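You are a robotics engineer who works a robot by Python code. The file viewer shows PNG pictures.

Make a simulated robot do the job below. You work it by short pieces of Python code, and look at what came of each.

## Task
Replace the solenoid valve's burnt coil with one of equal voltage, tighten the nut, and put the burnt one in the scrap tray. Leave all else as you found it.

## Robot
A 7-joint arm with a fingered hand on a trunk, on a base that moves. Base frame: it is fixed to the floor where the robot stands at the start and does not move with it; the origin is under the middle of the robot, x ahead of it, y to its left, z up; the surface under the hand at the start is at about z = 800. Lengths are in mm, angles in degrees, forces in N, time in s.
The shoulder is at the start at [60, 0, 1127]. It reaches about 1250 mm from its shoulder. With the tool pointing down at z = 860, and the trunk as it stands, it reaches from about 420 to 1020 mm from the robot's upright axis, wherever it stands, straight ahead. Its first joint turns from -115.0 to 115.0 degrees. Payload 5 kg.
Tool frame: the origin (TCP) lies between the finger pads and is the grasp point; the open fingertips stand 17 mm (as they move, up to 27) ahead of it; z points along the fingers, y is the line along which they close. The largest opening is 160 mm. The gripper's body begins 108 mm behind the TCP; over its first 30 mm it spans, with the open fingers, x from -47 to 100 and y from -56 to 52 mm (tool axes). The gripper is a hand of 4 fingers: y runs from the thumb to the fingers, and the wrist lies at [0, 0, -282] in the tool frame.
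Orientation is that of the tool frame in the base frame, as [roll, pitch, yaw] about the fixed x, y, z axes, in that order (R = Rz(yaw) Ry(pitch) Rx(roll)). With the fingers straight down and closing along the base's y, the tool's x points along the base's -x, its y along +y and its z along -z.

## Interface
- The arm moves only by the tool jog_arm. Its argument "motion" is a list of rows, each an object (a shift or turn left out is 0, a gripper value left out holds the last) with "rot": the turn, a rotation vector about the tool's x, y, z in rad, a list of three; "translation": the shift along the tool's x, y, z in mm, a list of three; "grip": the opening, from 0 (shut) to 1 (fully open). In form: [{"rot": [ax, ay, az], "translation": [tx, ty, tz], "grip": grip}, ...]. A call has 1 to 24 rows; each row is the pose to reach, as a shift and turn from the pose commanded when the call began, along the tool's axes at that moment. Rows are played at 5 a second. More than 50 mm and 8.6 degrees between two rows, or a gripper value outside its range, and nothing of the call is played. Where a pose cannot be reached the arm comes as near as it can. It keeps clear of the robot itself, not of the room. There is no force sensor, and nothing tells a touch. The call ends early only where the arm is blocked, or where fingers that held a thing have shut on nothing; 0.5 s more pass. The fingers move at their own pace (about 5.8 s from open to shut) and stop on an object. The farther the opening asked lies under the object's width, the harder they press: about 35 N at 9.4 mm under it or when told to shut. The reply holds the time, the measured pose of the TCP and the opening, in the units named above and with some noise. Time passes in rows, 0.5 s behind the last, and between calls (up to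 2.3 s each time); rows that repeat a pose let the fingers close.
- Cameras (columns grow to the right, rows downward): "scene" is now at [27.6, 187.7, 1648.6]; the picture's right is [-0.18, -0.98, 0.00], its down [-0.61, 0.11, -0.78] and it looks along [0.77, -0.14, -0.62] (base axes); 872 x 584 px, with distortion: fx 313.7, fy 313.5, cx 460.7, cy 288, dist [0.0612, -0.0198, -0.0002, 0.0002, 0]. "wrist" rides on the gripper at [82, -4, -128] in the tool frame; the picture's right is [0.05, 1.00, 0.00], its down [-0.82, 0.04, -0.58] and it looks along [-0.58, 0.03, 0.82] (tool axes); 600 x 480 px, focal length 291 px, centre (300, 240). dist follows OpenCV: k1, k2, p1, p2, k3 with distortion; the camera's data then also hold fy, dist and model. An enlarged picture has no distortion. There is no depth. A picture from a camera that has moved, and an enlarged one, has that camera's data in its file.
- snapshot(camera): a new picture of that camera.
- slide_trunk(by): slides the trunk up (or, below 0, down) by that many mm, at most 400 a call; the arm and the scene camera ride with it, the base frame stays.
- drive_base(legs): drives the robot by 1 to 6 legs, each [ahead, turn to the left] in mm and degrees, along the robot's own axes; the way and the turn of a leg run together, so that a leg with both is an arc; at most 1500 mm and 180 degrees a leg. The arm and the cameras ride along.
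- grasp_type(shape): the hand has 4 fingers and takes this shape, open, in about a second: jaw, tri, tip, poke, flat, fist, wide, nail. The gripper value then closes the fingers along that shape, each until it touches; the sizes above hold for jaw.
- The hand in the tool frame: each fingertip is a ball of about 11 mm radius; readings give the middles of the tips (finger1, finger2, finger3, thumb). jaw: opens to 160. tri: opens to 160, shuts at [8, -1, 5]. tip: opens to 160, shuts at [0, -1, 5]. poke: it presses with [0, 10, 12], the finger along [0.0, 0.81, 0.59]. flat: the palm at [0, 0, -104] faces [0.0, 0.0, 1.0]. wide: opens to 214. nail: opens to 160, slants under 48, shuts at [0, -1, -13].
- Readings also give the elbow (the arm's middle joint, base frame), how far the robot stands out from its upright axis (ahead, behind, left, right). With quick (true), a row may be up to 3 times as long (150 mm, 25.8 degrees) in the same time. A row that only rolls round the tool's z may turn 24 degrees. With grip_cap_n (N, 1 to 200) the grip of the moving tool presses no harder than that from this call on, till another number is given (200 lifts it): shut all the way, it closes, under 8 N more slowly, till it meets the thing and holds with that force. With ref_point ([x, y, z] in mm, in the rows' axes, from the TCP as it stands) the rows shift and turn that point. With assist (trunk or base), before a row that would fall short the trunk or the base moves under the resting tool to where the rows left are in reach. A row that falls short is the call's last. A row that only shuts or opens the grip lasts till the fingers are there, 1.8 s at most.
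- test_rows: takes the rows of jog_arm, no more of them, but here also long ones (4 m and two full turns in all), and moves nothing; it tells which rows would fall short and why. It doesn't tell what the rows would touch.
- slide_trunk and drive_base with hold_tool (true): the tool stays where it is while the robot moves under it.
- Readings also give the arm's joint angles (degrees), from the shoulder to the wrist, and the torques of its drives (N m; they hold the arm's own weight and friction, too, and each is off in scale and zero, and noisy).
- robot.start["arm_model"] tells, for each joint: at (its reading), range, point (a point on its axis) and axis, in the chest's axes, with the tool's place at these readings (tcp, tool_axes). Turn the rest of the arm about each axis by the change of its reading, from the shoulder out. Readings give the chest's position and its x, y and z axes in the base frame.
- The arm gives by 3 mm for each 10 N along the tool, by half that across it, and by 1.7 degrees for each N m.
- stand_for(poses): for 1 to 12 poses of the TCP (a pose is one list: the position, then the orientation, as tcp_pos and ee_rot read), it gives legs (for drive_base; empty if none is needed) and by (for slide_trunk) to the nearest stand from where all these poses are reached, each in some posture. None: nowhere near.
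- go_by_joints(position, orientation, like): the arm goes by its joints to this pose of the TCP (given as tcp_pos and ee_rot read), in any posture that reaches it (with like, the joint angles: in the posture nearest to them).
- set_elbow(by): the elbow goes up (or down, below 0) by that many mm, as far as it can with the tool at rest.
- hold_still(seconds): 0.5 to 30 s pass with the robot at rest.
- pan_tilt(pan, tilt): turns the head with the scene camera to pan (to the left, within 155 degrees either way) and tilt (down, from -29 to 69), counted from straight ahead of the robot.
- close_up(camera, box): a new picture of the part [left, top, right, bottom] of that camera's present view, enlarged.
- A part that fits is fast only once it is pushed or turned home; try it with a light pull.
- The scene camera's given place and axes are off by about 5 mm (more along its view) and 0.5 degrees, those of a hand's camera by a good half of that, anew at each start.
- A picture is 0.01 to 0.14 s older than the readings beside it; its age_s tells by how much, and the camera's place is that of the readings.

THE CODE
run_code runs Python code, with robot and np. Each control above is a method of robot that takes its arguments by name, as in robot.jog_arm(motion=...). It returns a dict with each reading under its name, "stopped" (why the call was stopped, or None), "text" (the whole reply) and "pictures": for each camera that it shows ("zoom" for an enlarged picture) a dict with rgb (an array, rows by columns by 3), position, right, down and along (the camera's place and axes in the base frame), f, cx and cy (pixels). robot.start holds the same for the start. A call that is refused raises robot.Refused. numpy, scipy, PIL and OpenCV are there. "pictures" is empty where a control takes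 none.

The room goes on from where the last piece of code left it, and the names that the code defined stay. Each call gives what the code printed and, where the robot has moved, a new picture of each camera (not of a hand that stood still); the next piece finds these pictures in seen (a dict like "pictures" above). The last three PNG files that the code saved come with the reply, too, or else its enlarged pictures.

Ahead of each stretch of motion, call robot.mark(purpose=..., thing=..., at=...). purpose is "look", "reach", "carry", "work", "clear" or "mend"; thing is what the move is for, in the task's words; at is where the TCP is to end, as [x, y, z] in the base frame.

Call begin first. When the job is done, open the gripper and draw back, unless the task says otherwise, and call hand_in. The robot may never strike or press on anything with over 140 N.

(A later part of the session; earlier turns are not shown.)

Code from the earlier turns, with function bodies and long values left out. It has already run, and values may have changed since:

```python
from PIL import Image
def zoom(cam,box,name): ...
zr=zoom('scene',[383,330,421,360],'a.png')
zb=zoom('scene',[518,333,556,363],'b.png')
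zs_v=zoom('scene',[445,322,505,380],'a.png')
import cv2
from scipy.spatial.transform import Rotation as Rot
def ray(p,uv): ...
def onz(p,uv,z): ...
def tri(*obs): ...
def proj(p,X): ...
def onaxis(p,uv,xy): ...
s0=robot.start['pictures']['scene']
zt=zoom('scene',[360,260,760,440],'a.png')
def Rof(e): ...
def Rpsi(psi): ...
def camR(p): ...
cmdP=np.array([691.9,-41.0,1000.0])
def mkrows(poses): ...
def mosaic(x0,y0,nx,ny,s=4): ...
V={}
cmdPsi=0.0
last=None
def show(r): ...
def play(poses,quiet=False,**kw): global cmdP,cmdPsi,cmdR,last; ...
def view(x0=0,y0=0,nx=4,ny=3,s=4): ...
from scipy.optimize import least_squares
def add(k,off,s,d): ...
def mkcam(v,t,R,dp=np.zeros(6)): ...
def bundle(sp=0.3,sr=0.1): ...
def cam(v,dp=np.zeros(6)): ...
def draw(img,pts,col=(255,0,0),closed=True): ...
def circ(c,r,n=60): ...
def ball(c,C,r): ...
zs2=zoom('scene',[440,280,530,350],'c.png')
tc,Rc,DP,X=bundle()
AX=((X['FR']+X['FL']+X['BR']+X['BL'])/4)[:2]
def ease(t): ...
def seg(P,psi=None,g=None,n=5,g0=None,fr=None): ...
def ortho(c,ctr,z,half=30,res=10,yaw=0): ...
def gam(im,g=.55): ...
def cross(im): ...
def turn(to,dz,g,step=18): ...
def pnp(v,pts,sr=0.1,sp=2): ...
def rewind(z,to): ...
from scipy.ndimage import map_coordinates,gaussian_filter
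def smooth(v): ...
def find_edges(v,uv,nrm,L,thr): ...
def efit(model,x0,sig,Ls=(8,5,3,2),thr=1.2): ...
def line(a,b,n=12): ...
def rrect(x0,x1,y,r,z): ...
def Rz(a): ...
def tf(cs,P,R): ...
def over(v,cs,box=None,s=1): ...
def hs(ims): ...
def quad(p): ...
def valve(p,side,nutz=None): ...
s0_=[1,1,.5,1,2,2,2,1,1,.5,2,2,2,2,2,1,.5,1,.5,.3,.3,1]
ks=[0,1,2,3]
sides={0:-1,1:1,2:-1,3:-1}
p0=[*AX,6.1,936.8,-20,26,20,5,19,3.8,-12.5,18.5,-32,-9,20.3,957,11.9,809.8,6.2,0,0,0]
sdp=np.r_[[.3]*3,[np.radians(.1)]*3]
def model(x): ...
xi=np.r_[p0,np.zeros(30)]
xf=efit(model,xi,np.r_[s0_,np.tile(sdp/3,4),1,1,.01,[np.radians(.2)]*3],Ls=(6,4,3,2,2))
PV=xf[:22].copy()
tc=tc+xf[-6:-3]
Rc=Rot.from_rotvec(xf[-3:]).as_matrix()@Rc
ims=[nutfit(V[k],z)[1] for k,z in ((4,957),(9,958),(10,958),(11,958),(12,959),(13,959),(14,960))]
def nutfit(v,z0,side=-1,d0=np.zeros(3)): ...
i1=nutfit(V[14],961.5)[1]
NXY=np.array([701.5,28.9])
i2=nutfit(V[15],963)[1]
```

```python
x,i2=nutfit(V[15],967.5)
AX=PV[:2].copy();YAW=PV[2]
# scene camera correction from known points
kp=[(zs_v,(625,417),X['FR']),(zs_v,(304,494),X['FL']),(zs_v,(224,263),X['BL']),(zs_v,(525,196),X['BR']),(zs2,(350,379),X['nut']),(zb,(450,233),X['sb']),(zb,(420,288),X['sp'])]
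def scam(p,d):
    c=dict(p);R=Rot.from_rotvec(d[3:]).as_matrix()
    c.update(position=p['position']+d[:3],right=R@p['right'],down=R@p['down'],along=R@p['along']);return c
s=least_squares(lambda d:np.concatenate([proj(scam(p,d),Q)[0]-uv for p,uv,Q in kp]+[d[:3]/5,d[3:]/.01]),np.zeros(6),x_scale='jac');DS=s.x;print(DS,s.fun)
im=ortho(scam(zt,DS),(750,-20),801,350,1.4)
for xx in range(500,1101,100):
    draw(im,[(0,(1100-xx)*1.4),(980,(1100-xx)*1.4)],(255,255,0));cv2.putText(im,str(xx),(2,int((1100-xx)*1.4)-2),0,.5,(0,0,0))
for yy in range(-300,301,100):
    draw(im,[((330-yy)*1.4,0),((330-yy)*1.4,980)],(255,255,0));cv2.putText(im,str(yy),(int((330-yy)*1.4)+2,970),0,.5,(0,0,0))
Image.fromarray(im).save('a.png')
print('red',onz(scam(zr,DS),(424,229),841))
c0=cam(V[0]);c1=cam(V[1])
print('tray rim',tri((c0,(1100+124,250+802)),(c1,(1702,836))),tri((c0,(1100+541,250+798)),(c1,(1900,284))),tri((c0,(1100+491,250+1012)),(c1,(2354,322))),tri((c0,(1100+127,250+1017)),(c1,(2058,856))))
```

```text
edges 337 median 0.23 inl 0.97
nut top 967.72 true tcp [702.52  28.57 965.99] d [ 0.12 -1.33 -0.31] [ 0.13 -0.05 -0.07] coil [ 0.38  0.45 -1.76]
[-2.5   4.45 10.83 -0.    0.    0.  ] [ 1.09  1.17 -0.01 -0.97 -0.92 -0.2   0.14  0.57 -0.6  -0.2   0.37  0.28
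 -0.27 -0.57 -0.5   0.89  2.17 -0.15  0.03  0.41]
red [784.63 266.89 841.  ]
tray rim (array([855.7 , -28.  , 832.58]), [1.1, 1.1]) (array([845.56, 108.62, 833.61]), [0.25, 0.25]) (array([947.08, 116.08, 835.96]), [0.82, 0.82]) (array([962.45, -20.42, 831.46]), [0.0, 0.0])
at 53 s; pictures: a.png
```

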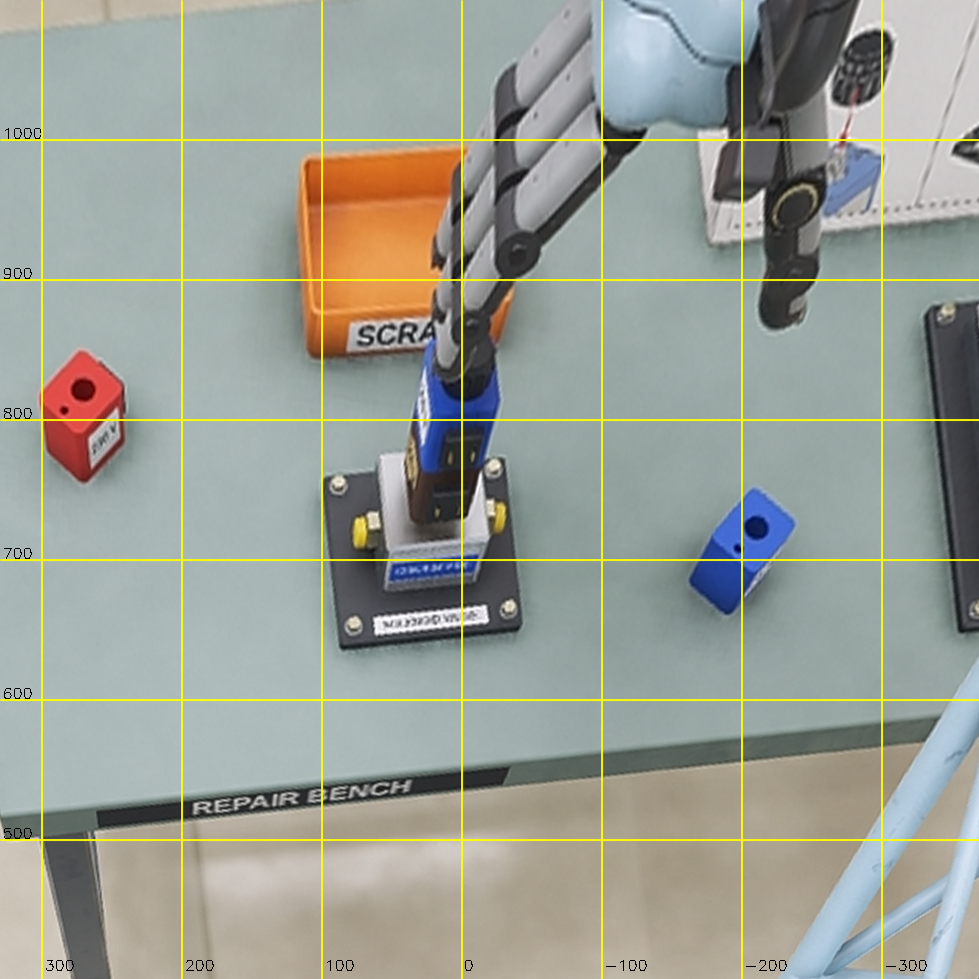

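```python
def VF(p): return np.r_[AX,0]+Rz(YAW)@np.array(p,float)
cs_=scam(zs_v,DS)
for uv,q in (((283,547),(-60,64,0)),((660,460),(-60,-64.5,0))): print(onaxis(cs_,uv,VF(q)[:2]))
print('label',onaxis(cs_,(357,506),X['oL'][:2]),X['oL'])
print('plate edge',Rz(-YAW)@(onz(c0,(1100+400,250+64),802)-np.r_[AX,0]))
from scipy.interpolate import PchipInterpolator
def path(wps,vmax=38,rmax=8.0,v0=6,v1=4,acc=9):
    """wps: (P,psi,g) after the present pose; smooth, monotone between points, eased at both ends"""
    g0=last['width'] if wps[0][2] is None else wps[0][2]
    A=np.array([np.r_[cmdP,cmdPsi,g0]]+[np.r_[w[0],w[1],w[2]] for w in wps],float)
    d=np.maximum(np.linalg.norm(np.diff(A[:,:3],axis=0),axis=1),abs(np.diff(A[:,3]))*.5)+1e-3
    u=np.r_[0,np.cumsum(d)];F=PchipInterpolator(u,A);U=np.linspace(0,u[-1],2000);Q=F(U)
    ds=np.linalg.norm(np.diff(Q[:,:3],axis=0),axis=1);s=np.cumsum(ds)
    v=np.minimum(vmax,np.minimum(np.sqrt(v0**2+2*acc*s),np.sqrt(v1**2+2*acc*(s[-1]-s))))
    t=np.r_[0,np.cumsum(np.maximum(ds/v,abs(np.diff(Q[:,3]))/rmax)+1e-9)];n=int(np.ceil(t[-1]))
    return [(q[:3],q[3],q[4]) for q in F(np.interp(np.linspace(0,t[-1],n+1)[1:],t,U))]
NP=np.array([700,180.])
rows=path([(cmdP+[0,0,16],96,20),([701,70,988],88,20),([700,150,950],70,20),([*NP,870],60,20),([*NP,826],60,20)],acc=7)
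print(len(rows));print(np.array([np.r_[p,a,g] for p,a,g in rows]))
print(robot.test_rows(motion=mkrows([(p,Rpsi(a),g/160) for p,a,g in rows]))['text'])
robot.mark(purpose='carry',thing='nut',at=[*NP.tolist(),820])
r=play(rows)
V[16]=view(225,160,1,1)
Image.fromarray(V[16]['rgb']).save('a.png')
def szoom(P,h=25,name='b.png'):
    u,v=proj(scam(s0,DS),P)[0];u=int(u);v=int(v)
    return scam(zoom('scene',[u-h,v-h,u+h,v+h],name),DS)
sz=szoom([*NP,815]);sv=szoom([*AX,920],name='c.png')
```

```text
(array([635.57,  87.51, 800.97]), np.float64(0.3566598758992407))
(array([648.54, -40.95, 800.23]), np.float64(0.3075046883724793))
label (array([640.61,  62.48, 809.9 ]), np.float64(0.7838086269962177)) [640.77  63.25 809.21]
plate edge [-60.19   5.49 802.  ]
12
[[701.5   28.9  974.53  96.    20.  ]
 [701.41  36.21 984.96  94.61  20.  ]
 [701.15  57.84 987.56  90.44  20.  ]
 [700.79  85.89 986.12  84.68  20.  ]
 [700.33 117.98 973.95  77.78  20.  ]
 [700.01 147.38 952.87  70.74  20.  ]
 [700.   166.82 922.42  64.64  20.  ]
 [700.   177.34 891.76  60.97  20.  ]
 [700.   180.   865.88  60.    20.  ]
 [700.   180.   846.2   60.    20.  ]
 [700.   180.   832.9   60.    20.  ]
 [700.   180.   826.    60.    20.  ]]
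every row is in reach
fingertips at the last pose, as now bent (base frame): [[603.0, 202.0, 821.0], [680.0, 192.0, 820.0], [632.0, 254.0, 822.0], [721.0, 168.0, 822.0]]
stopped None
time 55.7
tcp_pos [699.3, 179.6, 826.3]
ee_rot [-179.9, 0.0, -120.0]
width 24.8
fingertips [[30.0, 94.8, 4.7], [0.4, 22.8, 5.8], [-29.3, 96.3, 4.2], [0.2, -24.7, 3.9]]
joint angles [8.9, 48.1, 33.6, 103.2, -39.1, 40.8, -103.5]
joint torques [-1.34, -45.61, 5.02, -10.64, 0.24, 0.63, 0.28]
chest position [-0.2, 0.5, 1127.4]
at 56 s; pictures: scene, wrist, a.png, b.png, c.png
```

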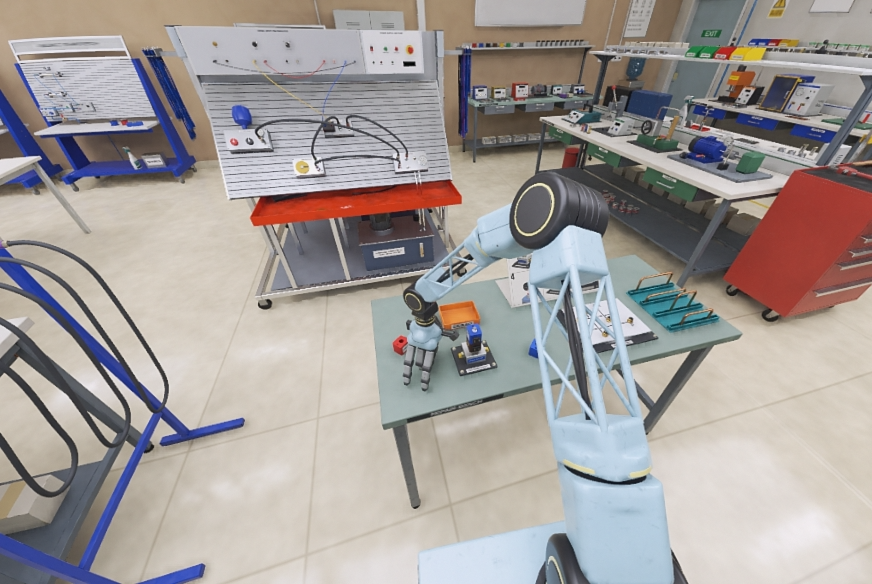

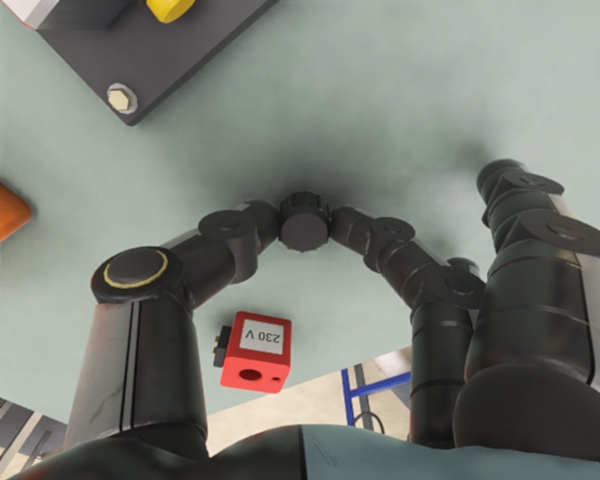

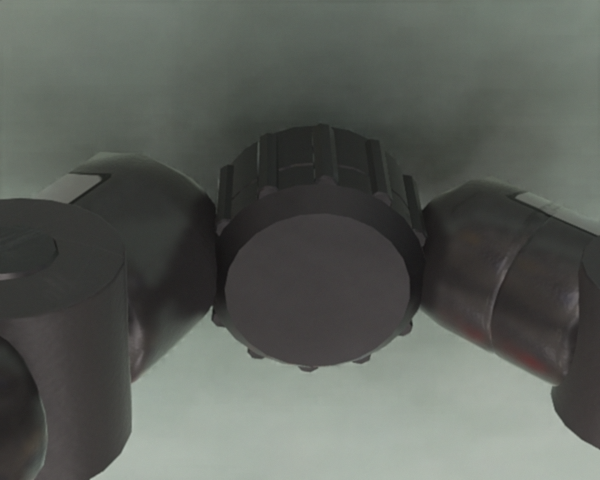

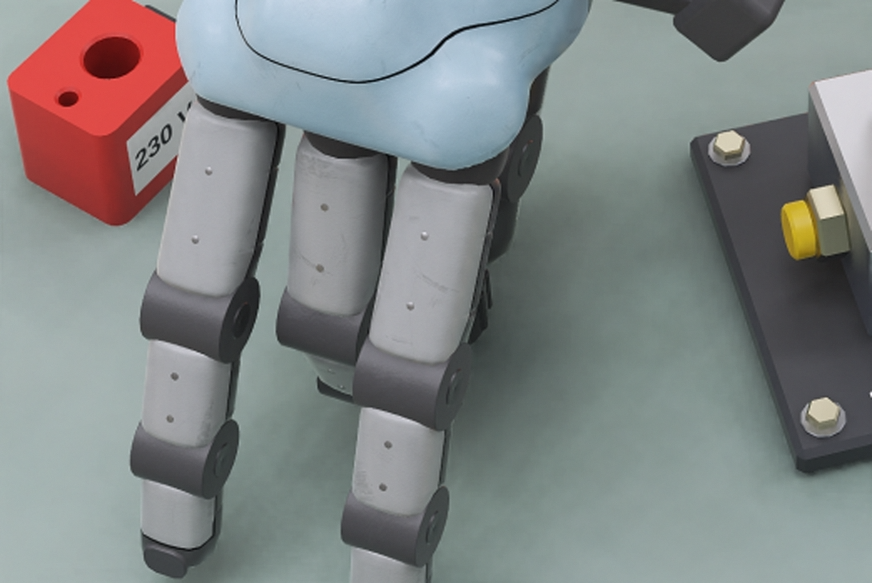

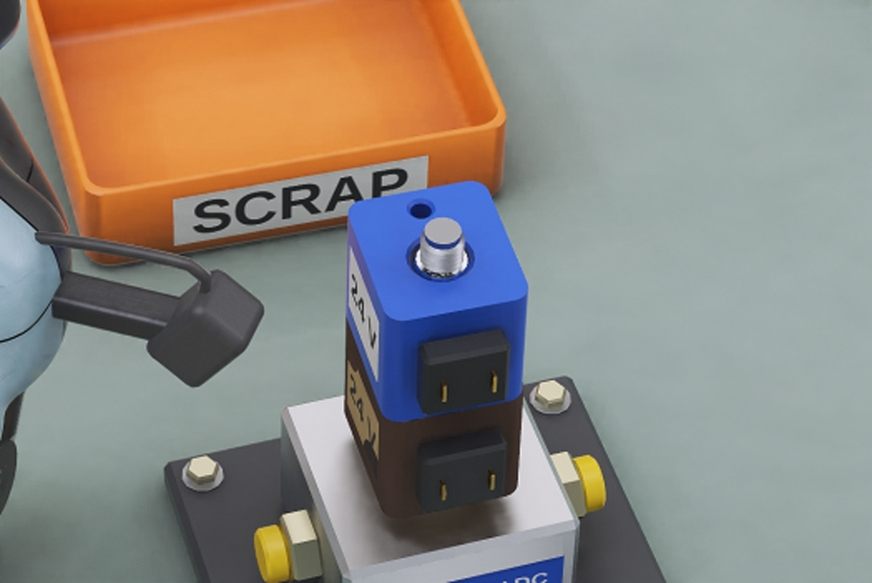

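```python
r=play([([*NP,821.5],60,20),([*NP,819.0],60,20)])
robot.mark(purpose='clear',thing='nut',at=[*NP.tolist(),850])
r=play([(cmdP,60,44)])
V[17]=view(225,160,1,1)
Image.fromarray(hs([V[16]['rgb'],V[17]['rgb']])).save('a.png')
G=VF([1,0.5,929.5])
robot.mark(purpose='reach',thing='upper (good) coil',at=G.tolist())
rows=path([(cmdP+[0,0,30],60,48),([700,172,930],48,58),([701,125,985],30,64),([702,60,990],12,64),([G[0],G[1],968],YAW,64)],acc=8)
print(np.array([np.r_[p,a,g] for p,a,g in rows]))
r=play(rows)
V[18]=view(150,40,2,2)
Image.fromarray(V[18]['rgb']).save('c.png')
sz=szoom([*NP,815])
```

```text
stopped None
time 56.6
tcp_pos [700.8, 181.3, 818.3]
ee_rot [-179.9, -0.1, -120.0]
width 24.8
fingertips [[30.0, 94.8, 4.7], [0.4, 22.8, 5.8], [-29.3, 96.3, 4.2], [0.2, -24.7, 3.9]]
joint angles [8.6, 48.7, 33.1, 103.1, -39.5, 40.4, -103.2]
joint torques [-1.42, -47.07, 4.85, -10.33, 0.33, 0.58, 0.3]
chest position [-0.1, 0.4, 1127.3]
stopped None
time 58.4
tcp_pos [700.9, 181.4, 818.4]
ee_rot [-179.9, 0.0, -120.0]
width 45.0
fingertips [[30.1, 123.6, -13.8], [-0.3, 33.2, 5.9], [-30.0, 123.0, -13.6], [-0.6, -35.4, 3.6]]
joint angles [8.6, 48.7, 33.1, 103.1, -39.5, 40.4, -103.2]
joint torques [-1.59, -46.89, 5.71, -9.71, 0.4, 0.65, 0.21]
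chest position [-0.1, 0.4, 1127.3]
[[700.   180.   828.93  60.    48.  ]
 [700.   180.   846.66  60.    48.  ]
 [700.   179.27 872.18  58.58  49.44]
 [700.   176.07 905.37  53.21  54.34]
 [700.06 168.08 941.75  45.38  59.35]
 [700.52 147.71 971.05  37.48  62.67]
 [701.02 123.72 985.22  29.58  64.  ]
 [701.42  97.41 988.29  21.67  64.  ]
 [701.85  68.44 989.89  14.01  64.  ]
 [702.28  46.46 984.51   9.    64.  ]
 [702.55  35.32 973.77   6.78  64.  ]
 [702.68  30.23 968.     5.87  64.  ]]
stopped None
time 61.2
tcp_pos [702.0, 31.0, 967.4]
ee_rot [179.8, -0.1, -174.1]
width 63.5
fingertips [[30.1, 123.6, -13.8], [0.0, 42.3, 6.0], [-30.7, 124.7, -14.7], [0.2, -44.0, 3.9]]
joint angles [18.9, 32.2, 28.1, 104.9, -19.5, 47.6, -77.0]
joint torques [-1.11, -41.51, 3.52, -13.03, 0.6, 0.62, 0.28]
chest position [-0.1, 0.0, 1127.4]
at 61 s; pictures: scene, wrist, a.png, c.png, b.png
```

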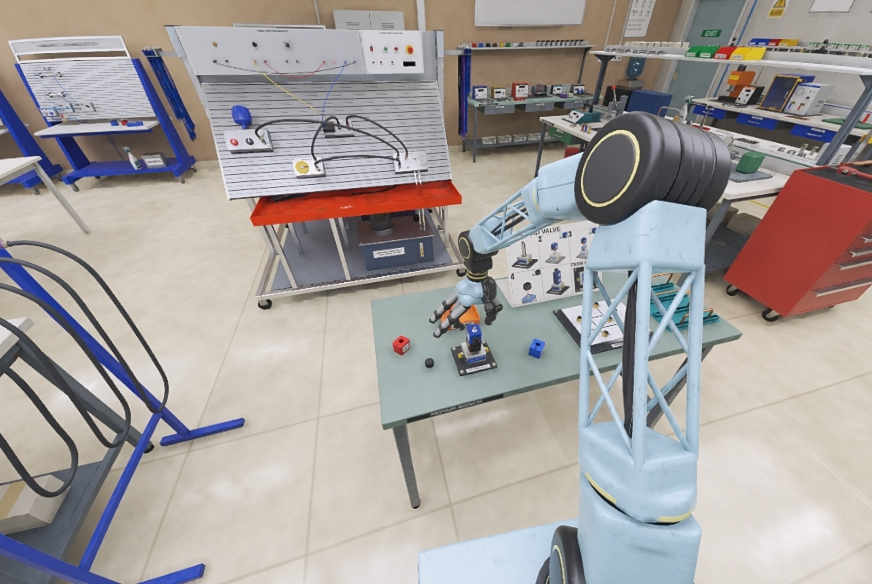

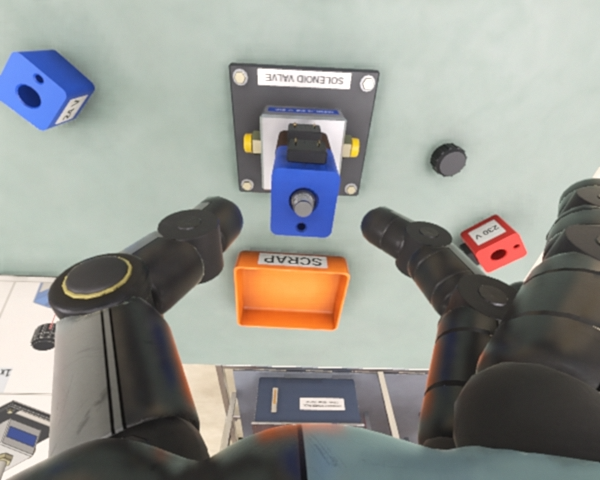

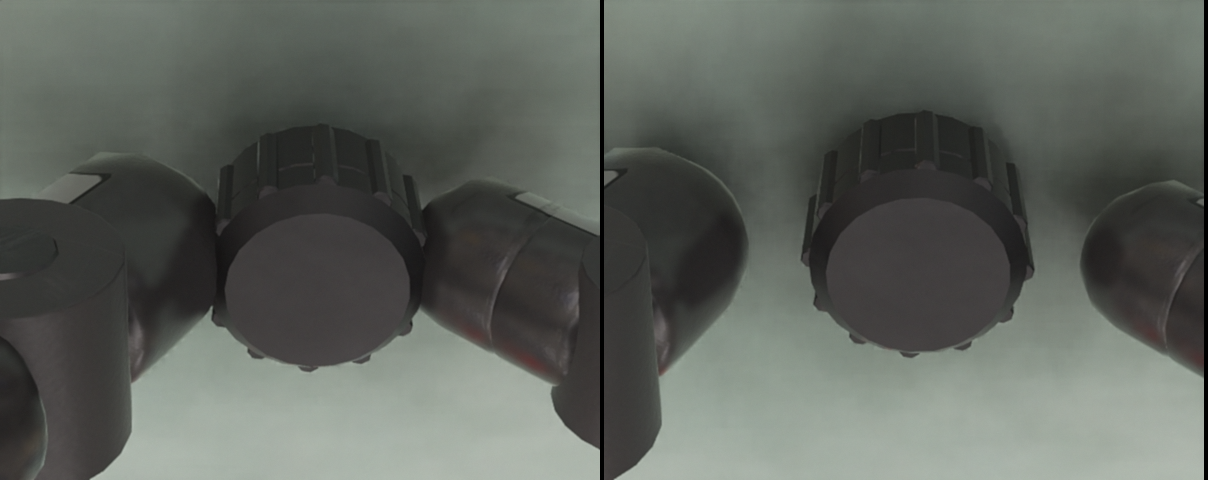

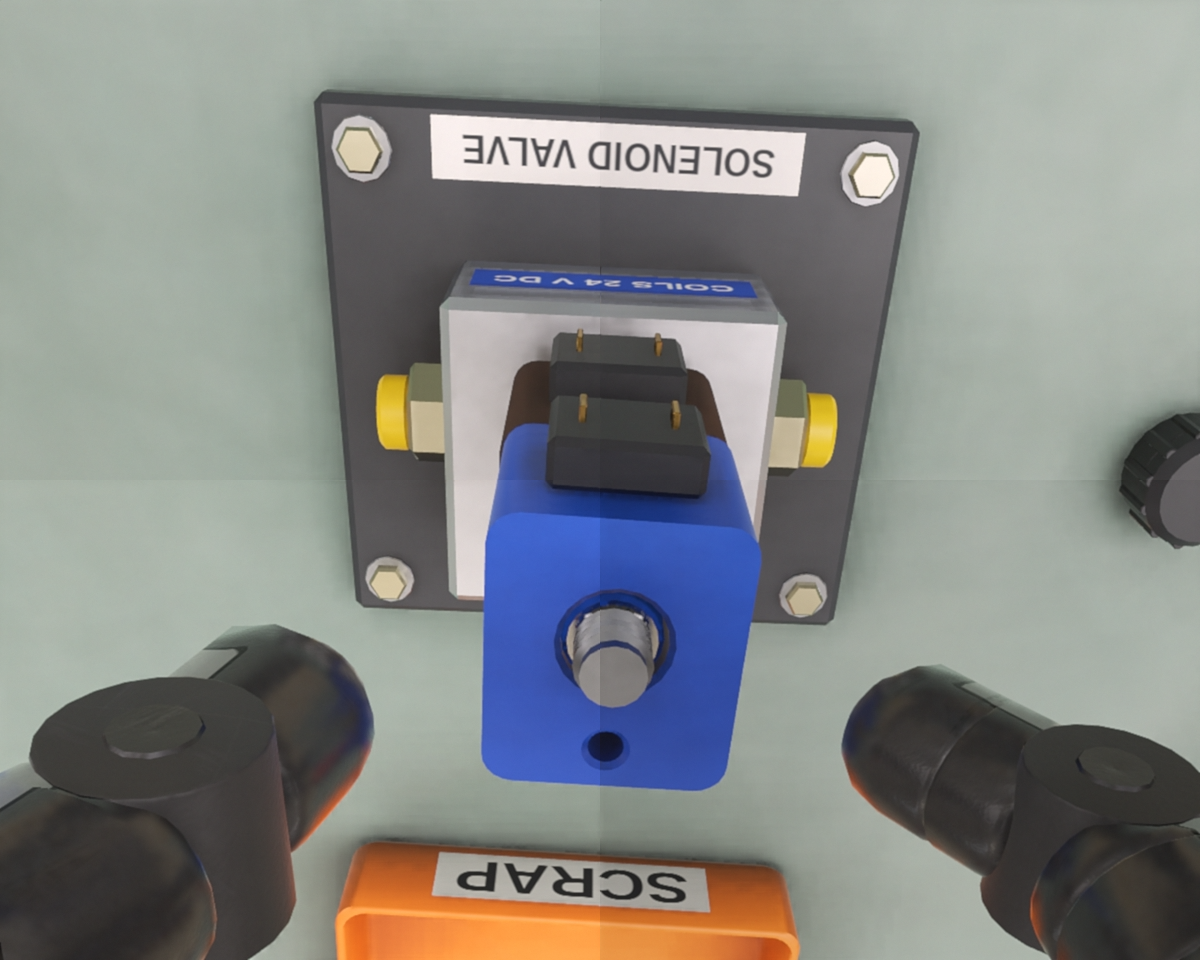

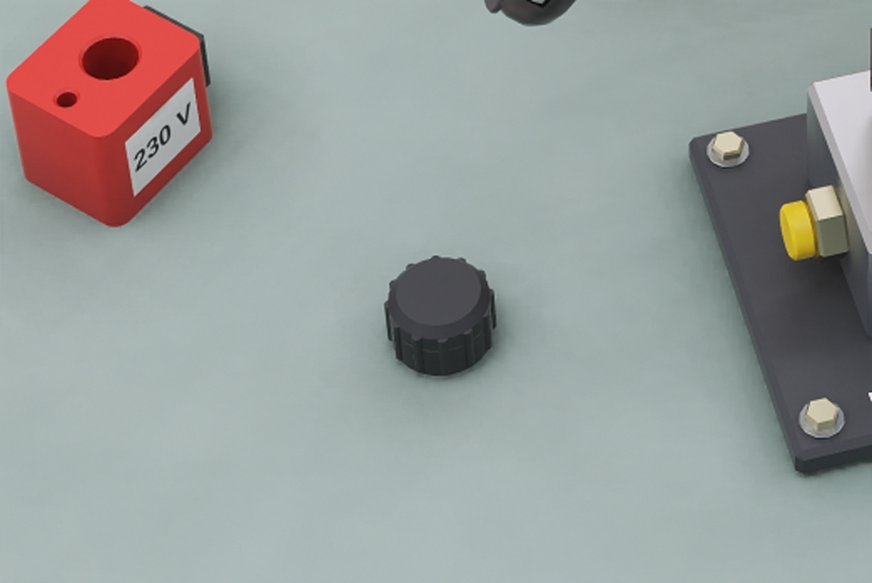

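```python
V[18]=view(0,40,4,2)
def base_curves(b=None):
    b=BP if b is None else b
    lx0,lx1,ly,lz,bx,by,bz=b
    return tf([circ([a,c,PV[17]],PV[18],30) for a in (-50,50) for c in (-55,55)]+quad([(lx0,-ly,lz),(lx1,-ly,lz),(lx1,ly,lz),(lx0,ly,lz)]),np.r_[AX,0],Rz(YAW))
BP=np.array([-57,-45,40,810,33,33,851.5])
CB=np.array([8.9,7.7,3.92,2.7,1.2])
def coil_curves(P,R,eye,cb=None):
    b1,b0,p1,p0,ch=CB if cb is None else cb
    e=R.T@(eye-P);cs=[rrect(-20.06,26.06,20.05,5.3,0),circ([0,0,0],b1,48),circ([19,0,0],p1,24),circ([0,0,-ch],b0,48),circ([19,0,-ch],p0,24)]
    for s in (-1,1):
        if s*e[1]>40: cs+=quad([(-12.1,s*20.3,-32.3),(18.1,s*20.3,-32.3),(18.1,s*20.3,-7.8),(-12.1,s*20.3,-7.8)])+[line((-14.7,s*20.05,-40),(20.7,s*20.05,-40),16)]
    if e[0]>40: cs+=[line((26.06,-14.7,-40),(26.06,14.7,-40),20)]
    for cx,cy,a in ((20.76,14.75,0),(-14.76,14.75,90),(-14.76,-14.75,180),(20.76,-14.75,270)):
        t=np.radians(a+np.linspace(0,90,10));n=np.c_[np.cos(t),np.sin(t)];k=n@((e[:2]-[cx,cy])/np.linalg.norm(e[:2]-[cx,cy]))>.2
        if k.sum()>2: cs.append(np.c_[[cx,cy]+5.3*n[k],np.full(k.sum(),-40)])
    return cs
def locate(v,Ls=(12,8,4,2,2),d0=np.zeros(3)):
    m=lambda x:[(v,[proj(cam(v,x),q) for q in base_curves()])]
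    x=efit(m,np.r_[d0,0,0,0],np.r_[3,3,3,[np.radians(.08)]*3],Ls=Ls,thr=4)
    print('true tcp',v['tcp']+x[:3],'read',v['tcp'],'cmd',v['cmdP'],'rot',np.degrees(x[3:]));v['dp']=x;return x
def coilfit(v,c,P,yaw,sig=(3,3,3,3,3,3),Ls=(12,8,4,2,2),show_=True):
    P=np.array(P,float);cs=coil_curves(P,Rz(yaw),c['position'])
    RR=lambda x:Rz(x[5])@Rof([x[3],x[4],0])
    m=lambda x:[(v,[proj(c,q) for q in tf(cs,x[:3],RR(x))])]
    x=efit(m,np.r_[P,0,0,yaw],sig,Ls=Ls)
    print('coil top',x[:3],'tilt',x[3:5],'yaw',x[5].round(2),'bottom',x[:3]+RR(x)@[0,0,-40])
    return x,over(v,m(x)[0][1],s=2)
v=V[18];cs=coil_curves(np.r_[AX,937.5],Rz(4),cam(v)['position'])
def m(x):
    c=cam(v,x[:6]);P=np.r_[x[6:8],937.54]
    return [(v,[proj(c,q) for q in base_curves(np.r_[x[9:13],0,0,0])+tf(coil_curves(np.r_[AX,937.5],Rz(4),cam(v)['position'],x[13:18]),P,Rz(x[8]))+[circ([*AX,x[18]],x[19],40)]])]
x=efit(m,np.r_[np.zeros(6),AX,4.2,BP[:4],CB,947,5],np.r_[2,2,2,[.003]*3,.5,.5,1,1,1,1,1,[.3]*5,2,.5],Ls=(10,6,4,2,2))
print(v['tcp']+x[:3],v['cmdP'],np.degrees(x[3:6]),x[6:])
BP[:4]=x[9:13];CB=x[13:18].copy();v['dp']=x[:6]
Image.fromarray(over(v,m(x)[0][1],s=1.5)).save('a.png')
c18=cam(v,v['dp'])
xs,i1=coilfit(v,c18,[693,-193,841],138.5,sig=(3,3,3,.01,.01,3))
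xs0,i2=coilfit(V[0],cam(V[0]),[693,-193,841],138.5,sig=(3,3,3,.01,.01,3))
xs1,i3=coilfit(V[1],cam(V[1]),[693,-193,841],138.5,sig=(3,3,3,.01,.01,3))
Image.fromarray(hs([i1,i2,i3])).save('b.png')
def nutonly(v,c,P,sig=(3,3,3),Ls=(8,4,2,2)):
    e=c['position']-P;a=np.arctan2(e[1],e[0]);t=a+np.linspace(-1,1,30)
    cs=[circ([0,0,0],11.98,80),np.c_[14*np.cos(t),14*np.sin(t),np.full(30,-20)]]
    m=lambda x:[(v,[proj(c,q) for q in tf(cs,x[:3],Rof([x[3],x[4],0]))])]
    x=efit(m,np.r_[P,0,0],np.r_[sig,.01,.01][:5],Ls=Ls);print('nut top',x);return x,over(v,m(x)[0][1],s=2)
xn,i1=nutonly(v,c18,onz(c18,(1816,489),821))
c17=cam(V[17]);_,i2=nutonly(V[17],c17,onz(c17,(315,278),818))
c16=cam(V[16]);_,i3=nutonly(V[16],c16,onz(c16,(317,292),828),sig=(3,3,3,3,3))
Image.fromarray(hs([i1,i2,i3])).save('c.png')
```

```text
edges 459 median 0.21 inl 0.93
[702.26  29.33 968.37] [702.68  30.23 968.  ] [-0.02 -0.15 -0.11] [701.76  30.03   4.09 -57.07 -44.87  40.14 810.01   9.27   9.     3.28
   2.86   0.81 947.67   5.04]
edges 327 median 0.25 inl 0.84
coil top [ 692.22 -192.4   839.41] tilt [-0.  0.] yaw 139.06 bottom [ 692.22 -192.4   799.41]
edges 352 median 0.25 inl 0.86
coil top [ 691.94 -192.28  839.46] tilt [-0.  0.] yaw 139.02 bottom [ 691.94 -192.28  799.46]
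edges 353 median 0.26 inl 0.95
coil top [ 692.07 -193.14  838.64] tilt [0. 0.] yaw 138.95 bottom [ 692.07 -193.14  798.64]
edges 109 median 0.24 inl 0.9
nut top [700.91 178.66 821.57   0.    -0.  ]
edges 110 median 0.25 inl 0.91
nut top [700.49 181.   819.03  -0.     0.  ]
edges 109 median 0.24 inl 0.94
nut top [699.03 180.42 828.81  -1.22  -0.81]
at 61 s; pictures: a.png, b.png, c.png
```

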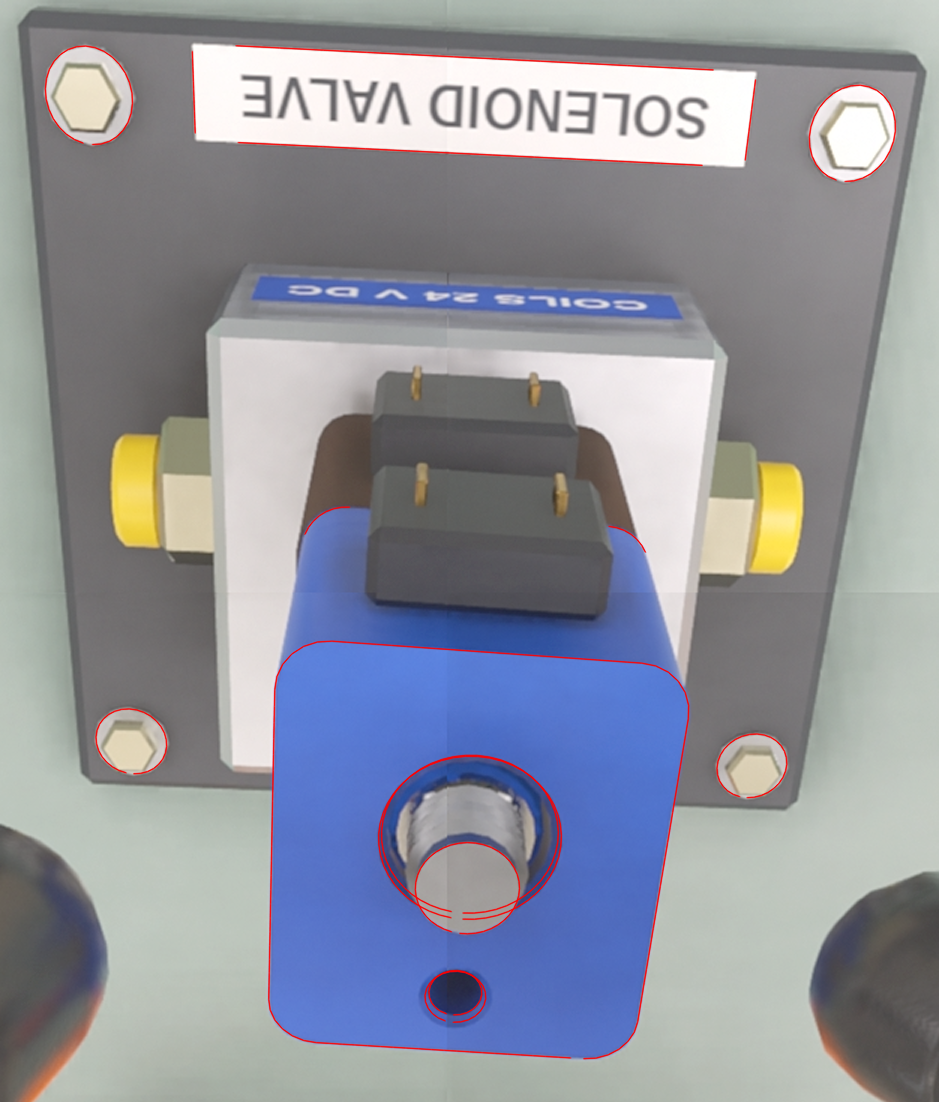

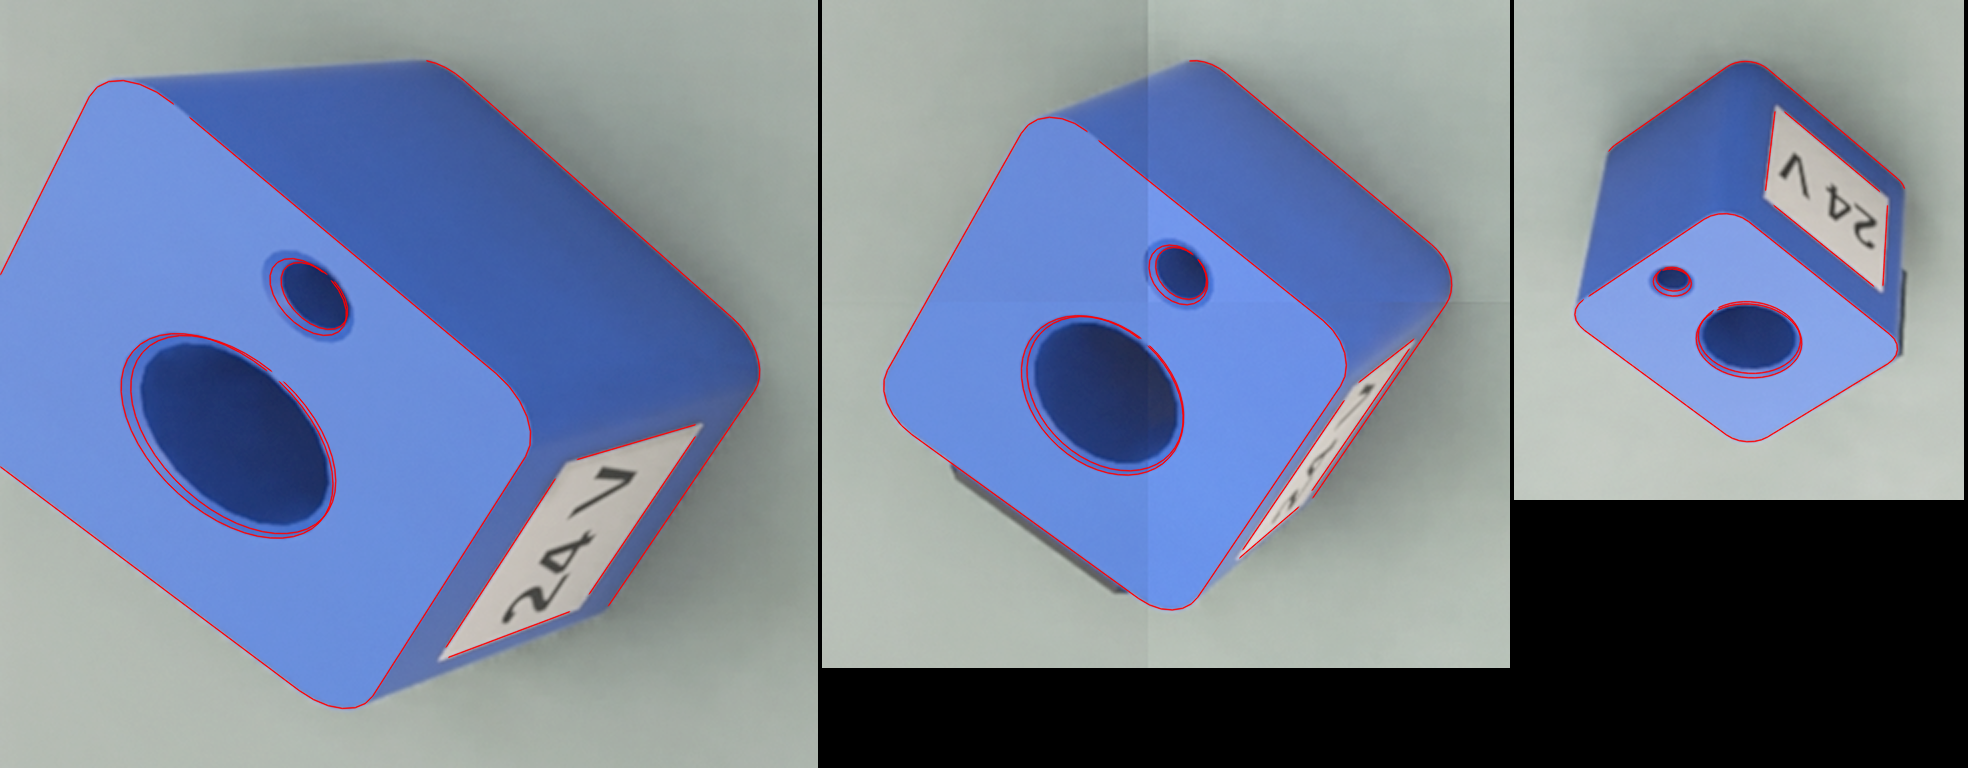

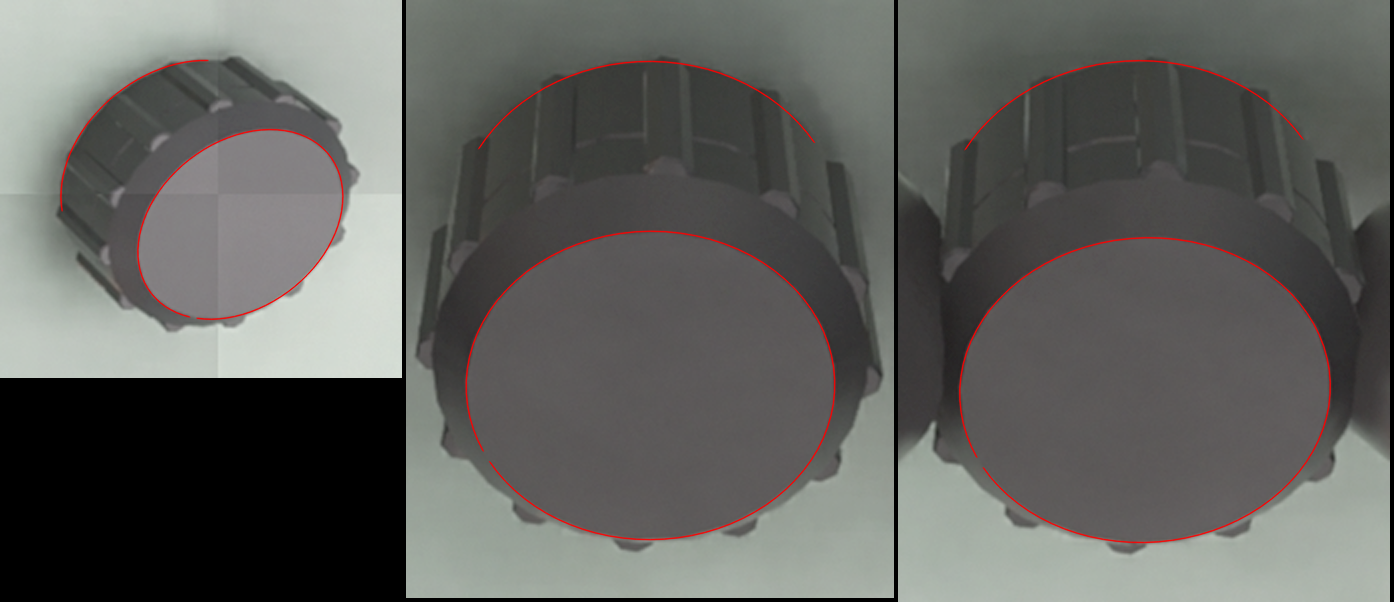

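```python
CB=np.array([9.2,8.0,3.95,2.75,1.2])
G=np.array([703.2,31.0,929.5])
r=play(seg(G,5.0,52,n=5,g0=64),quiet=True)
r=play([(G,5.0,28)],grip_cap_n=25)
V[19]=view(150,40,2,2);v=V[19]
d=locate(v);xc,i1=coilfit(v,cam(v,d),[701.8,30,937.5],4.5)
Image.fromarray(i1).save('a.png')
```

```text
stopped None
time 64.9
tcp_pos [703.7, 30.8, 928.1]
ee_rot [179.8, -0.2, -175.1]
width 36.1
fingertips [[29.5, 104.0, 1.0], [-0.1, 27.4, 4.7], [-29.8, 98.9, 2.1], [-0.1, -30.0, 3.6]]
joint angles [17.4, 35.2, 26.3, 105.8, -21.2, 44.0, -74.7]
joint torques [-1.45, -43.77, 4.33, -12.71, 0.72, 0.42, 0.11]
chest position [-0.0, 0.3, 1127.3]
edges 139 median 0.24 inl 0.99
true tcp [703.33  30.95 928.87] read [703.7  30.8 928.1] cmd [703.2  31.  929.5] rot [ 0.   -0.05 -0.05]
edges 248 median 0.28 inl 0.92
coil top [701.76  30.03 938.09] tilt [-0.11  0.01] yaw 4.14 bottom [701.76  29.96 898.09]
at 65 s; pictures: scene, wrist, a.png
```

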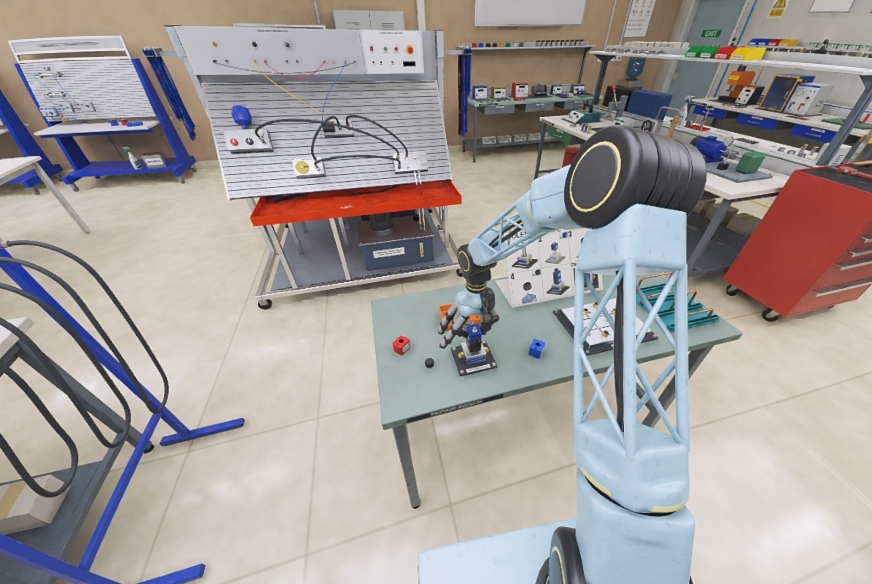

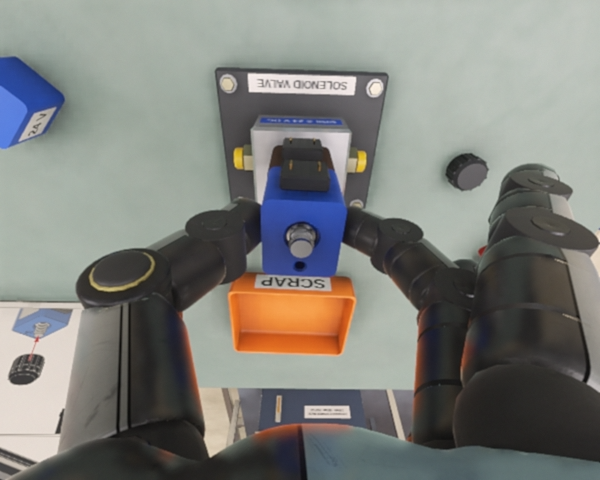

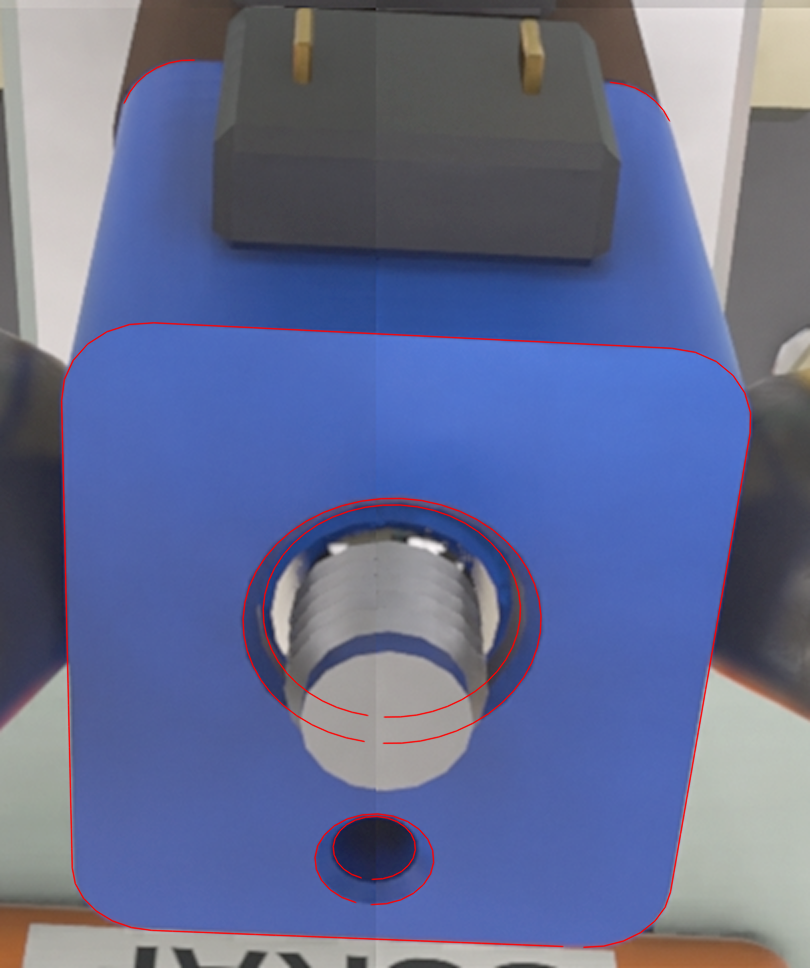

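```python
CP=np.array([620,210.])
robot.mark(purpose='carry',thing='upper (good) coil',at=[*CP.tolist(),831])
r=play(path([(G+[0,0,63],5.0,28)],vmax=13,v0=3,acc=3,v1=7))
V[20]=view(150,40,2,2);v=V[20]
d=locate(v);xc2,i1=coilfit(v,cam(v,d),v['tcp']+d[:3]+[-1.5,-.9,9],4.2)
Image.fromarray(i1).save('a.png')
sv=szoom([*AX,930])
```

```text
stopped None
time 66.8
tcp_pos [702.2, 32.5, 991.9]
ee_rot [179.8, -0.2, -175.1]
width 36.2
fingertips [[30.2, 106.5, 0.0], [-0.1, 27.4, 4.7], [-29.1, 94.4, 4.5], [0.2, -30.3, 3.5]]
joint angles [19.1, 30.5, 28.5, 104.2, -18.1, 50.0, -77.0]
joint torques [-0.84, -41.39, 2.06, -14.78, 0.47, 0.78, 0.3]
chest position [0.1, 0.3, 1127.3]
edges 168 median 0.01 inl 0.99
true tcp [702.47  31.56 992.41] read [702.2  32.5 991.9] cmd [703.2  31.  992.5] rot [-0.   -0.01 -0.05]
edges 267 median 0.49 inl 0.87
coil top [ 701.     30.9  1001.51] tilt [-0.25  0.09] yaw 4.23 bottom [700.95  30.73 961.51]
at 67 s; pictures: scene, wrist, a.png, b.png
```

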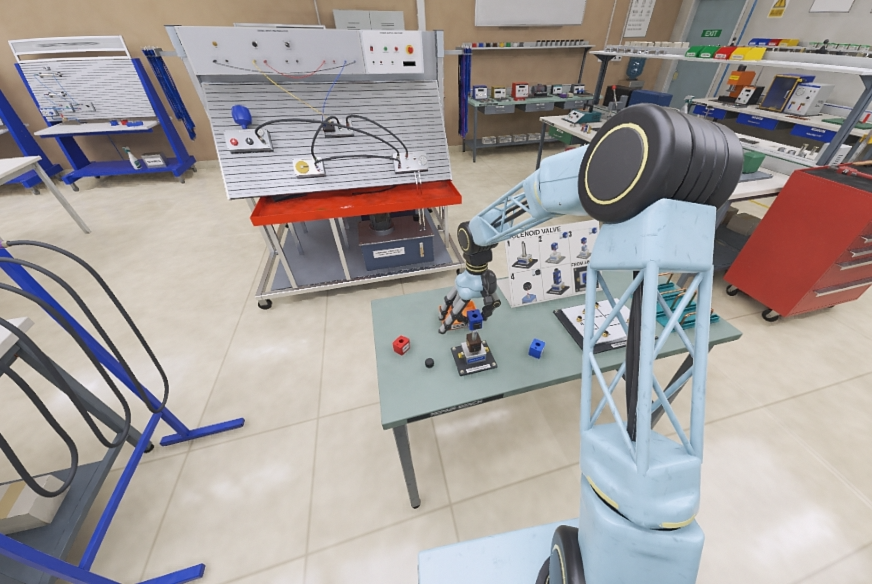

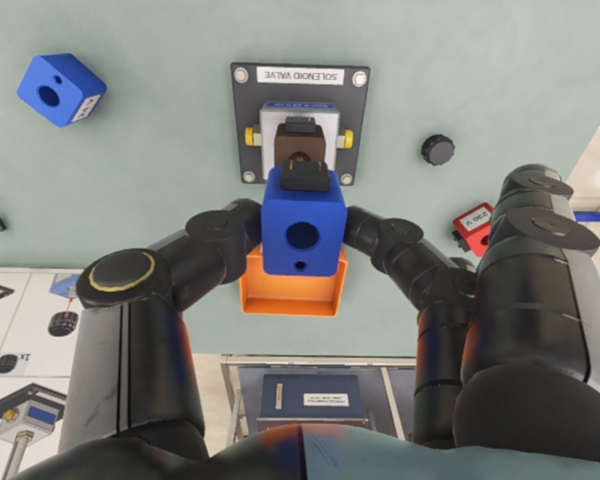

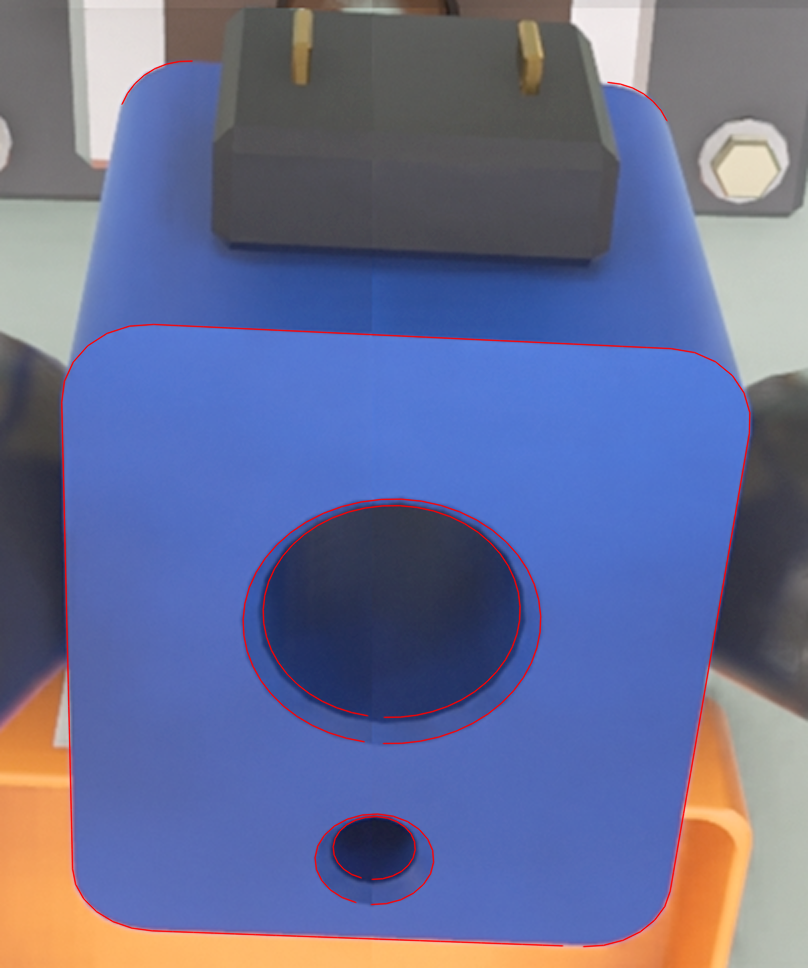

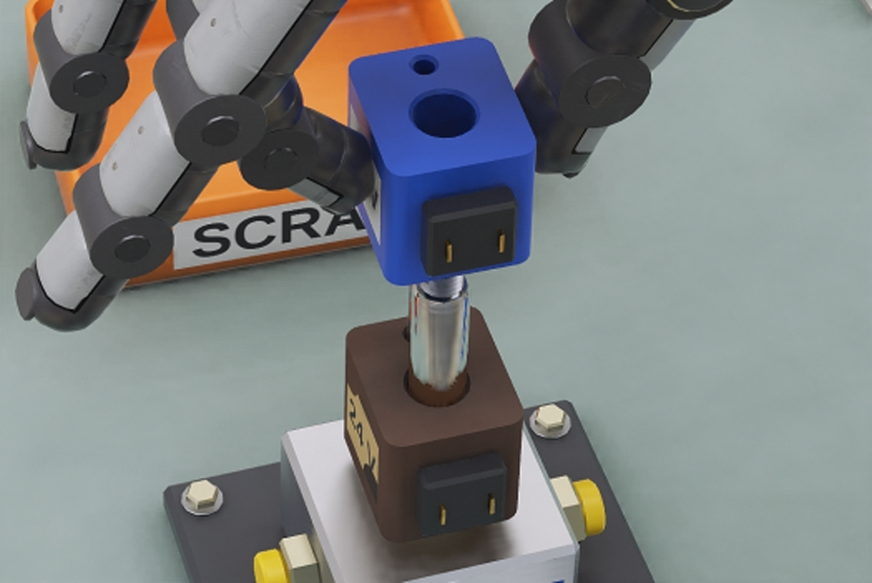

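```python
rows=path([([683,72,993],5,28),([640,170,955],5,28),([*CP,875],5,28),([*CP,829.5],5,28)],acc=7,v0=10,v1=2.5)
print(np.array([np.r_[p,a,g] for p,a,g in rows]))
r=play(rows)
V[21]=view(150,120,2,2);v=V[21]
xc2,i1=coilfit(v,cam(v),v['tcp']+[-1.5,-.7,9],4.2)
sv=szoom([*CP,820])
```

```text
[[697.23  42.81 992.82   5.    28.  ]
 [688.38  60.72 992.99   5.    28.  ]
 [677.1   84.9  992.13   5.    28.  ]
 [664.05 114.81 984.94   5.    28.  ]
 [650.51 146.53 970.89   5.    28.  ]
 [637.68 174.82 950.46   5.    28.  ]
 [627.29 195.72 921.69   5.    28.  ]
 [621.18 207.71 892.14   5.    28.  ]
 [620.   210.   866.55   5.    28.  ]
 [620.   210.   847.46   5.    28.  ]
 [620.   210.   835.11   5.    28.  ]
 [620.   210.   829.5    5.    28.  ]]
stopped None
time 69.7
tcp_pos [619.9, 209.9, 830.6]
ee_rot [179.7, -0.1, -175.1]
width 36.3
fingertips [[30.2, 106.5, 0.0], [-0.1, 27.4, 4.7], [-29.1, 94.4, 4.5], [0.2, -30.3, 3.5]]
joint angles [-3.0, 39.9, 21.8, 113.8, -26.9, 31.2, -51.4]
joint torques [-0.52, -41.48, 1.79, -8.13, 0.52, 1.05, 0.35]
chest position [-0.1, 0.4, 1127.4]
edges 267 median 0.48 inl 0.81
coil top [618.48 209.17 840.02] tilt [0.13 0.01] yaw 4.23 bottom [618.46 209.26 800.02]
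at 70 s; pictures: scene, wrist, b.png
```

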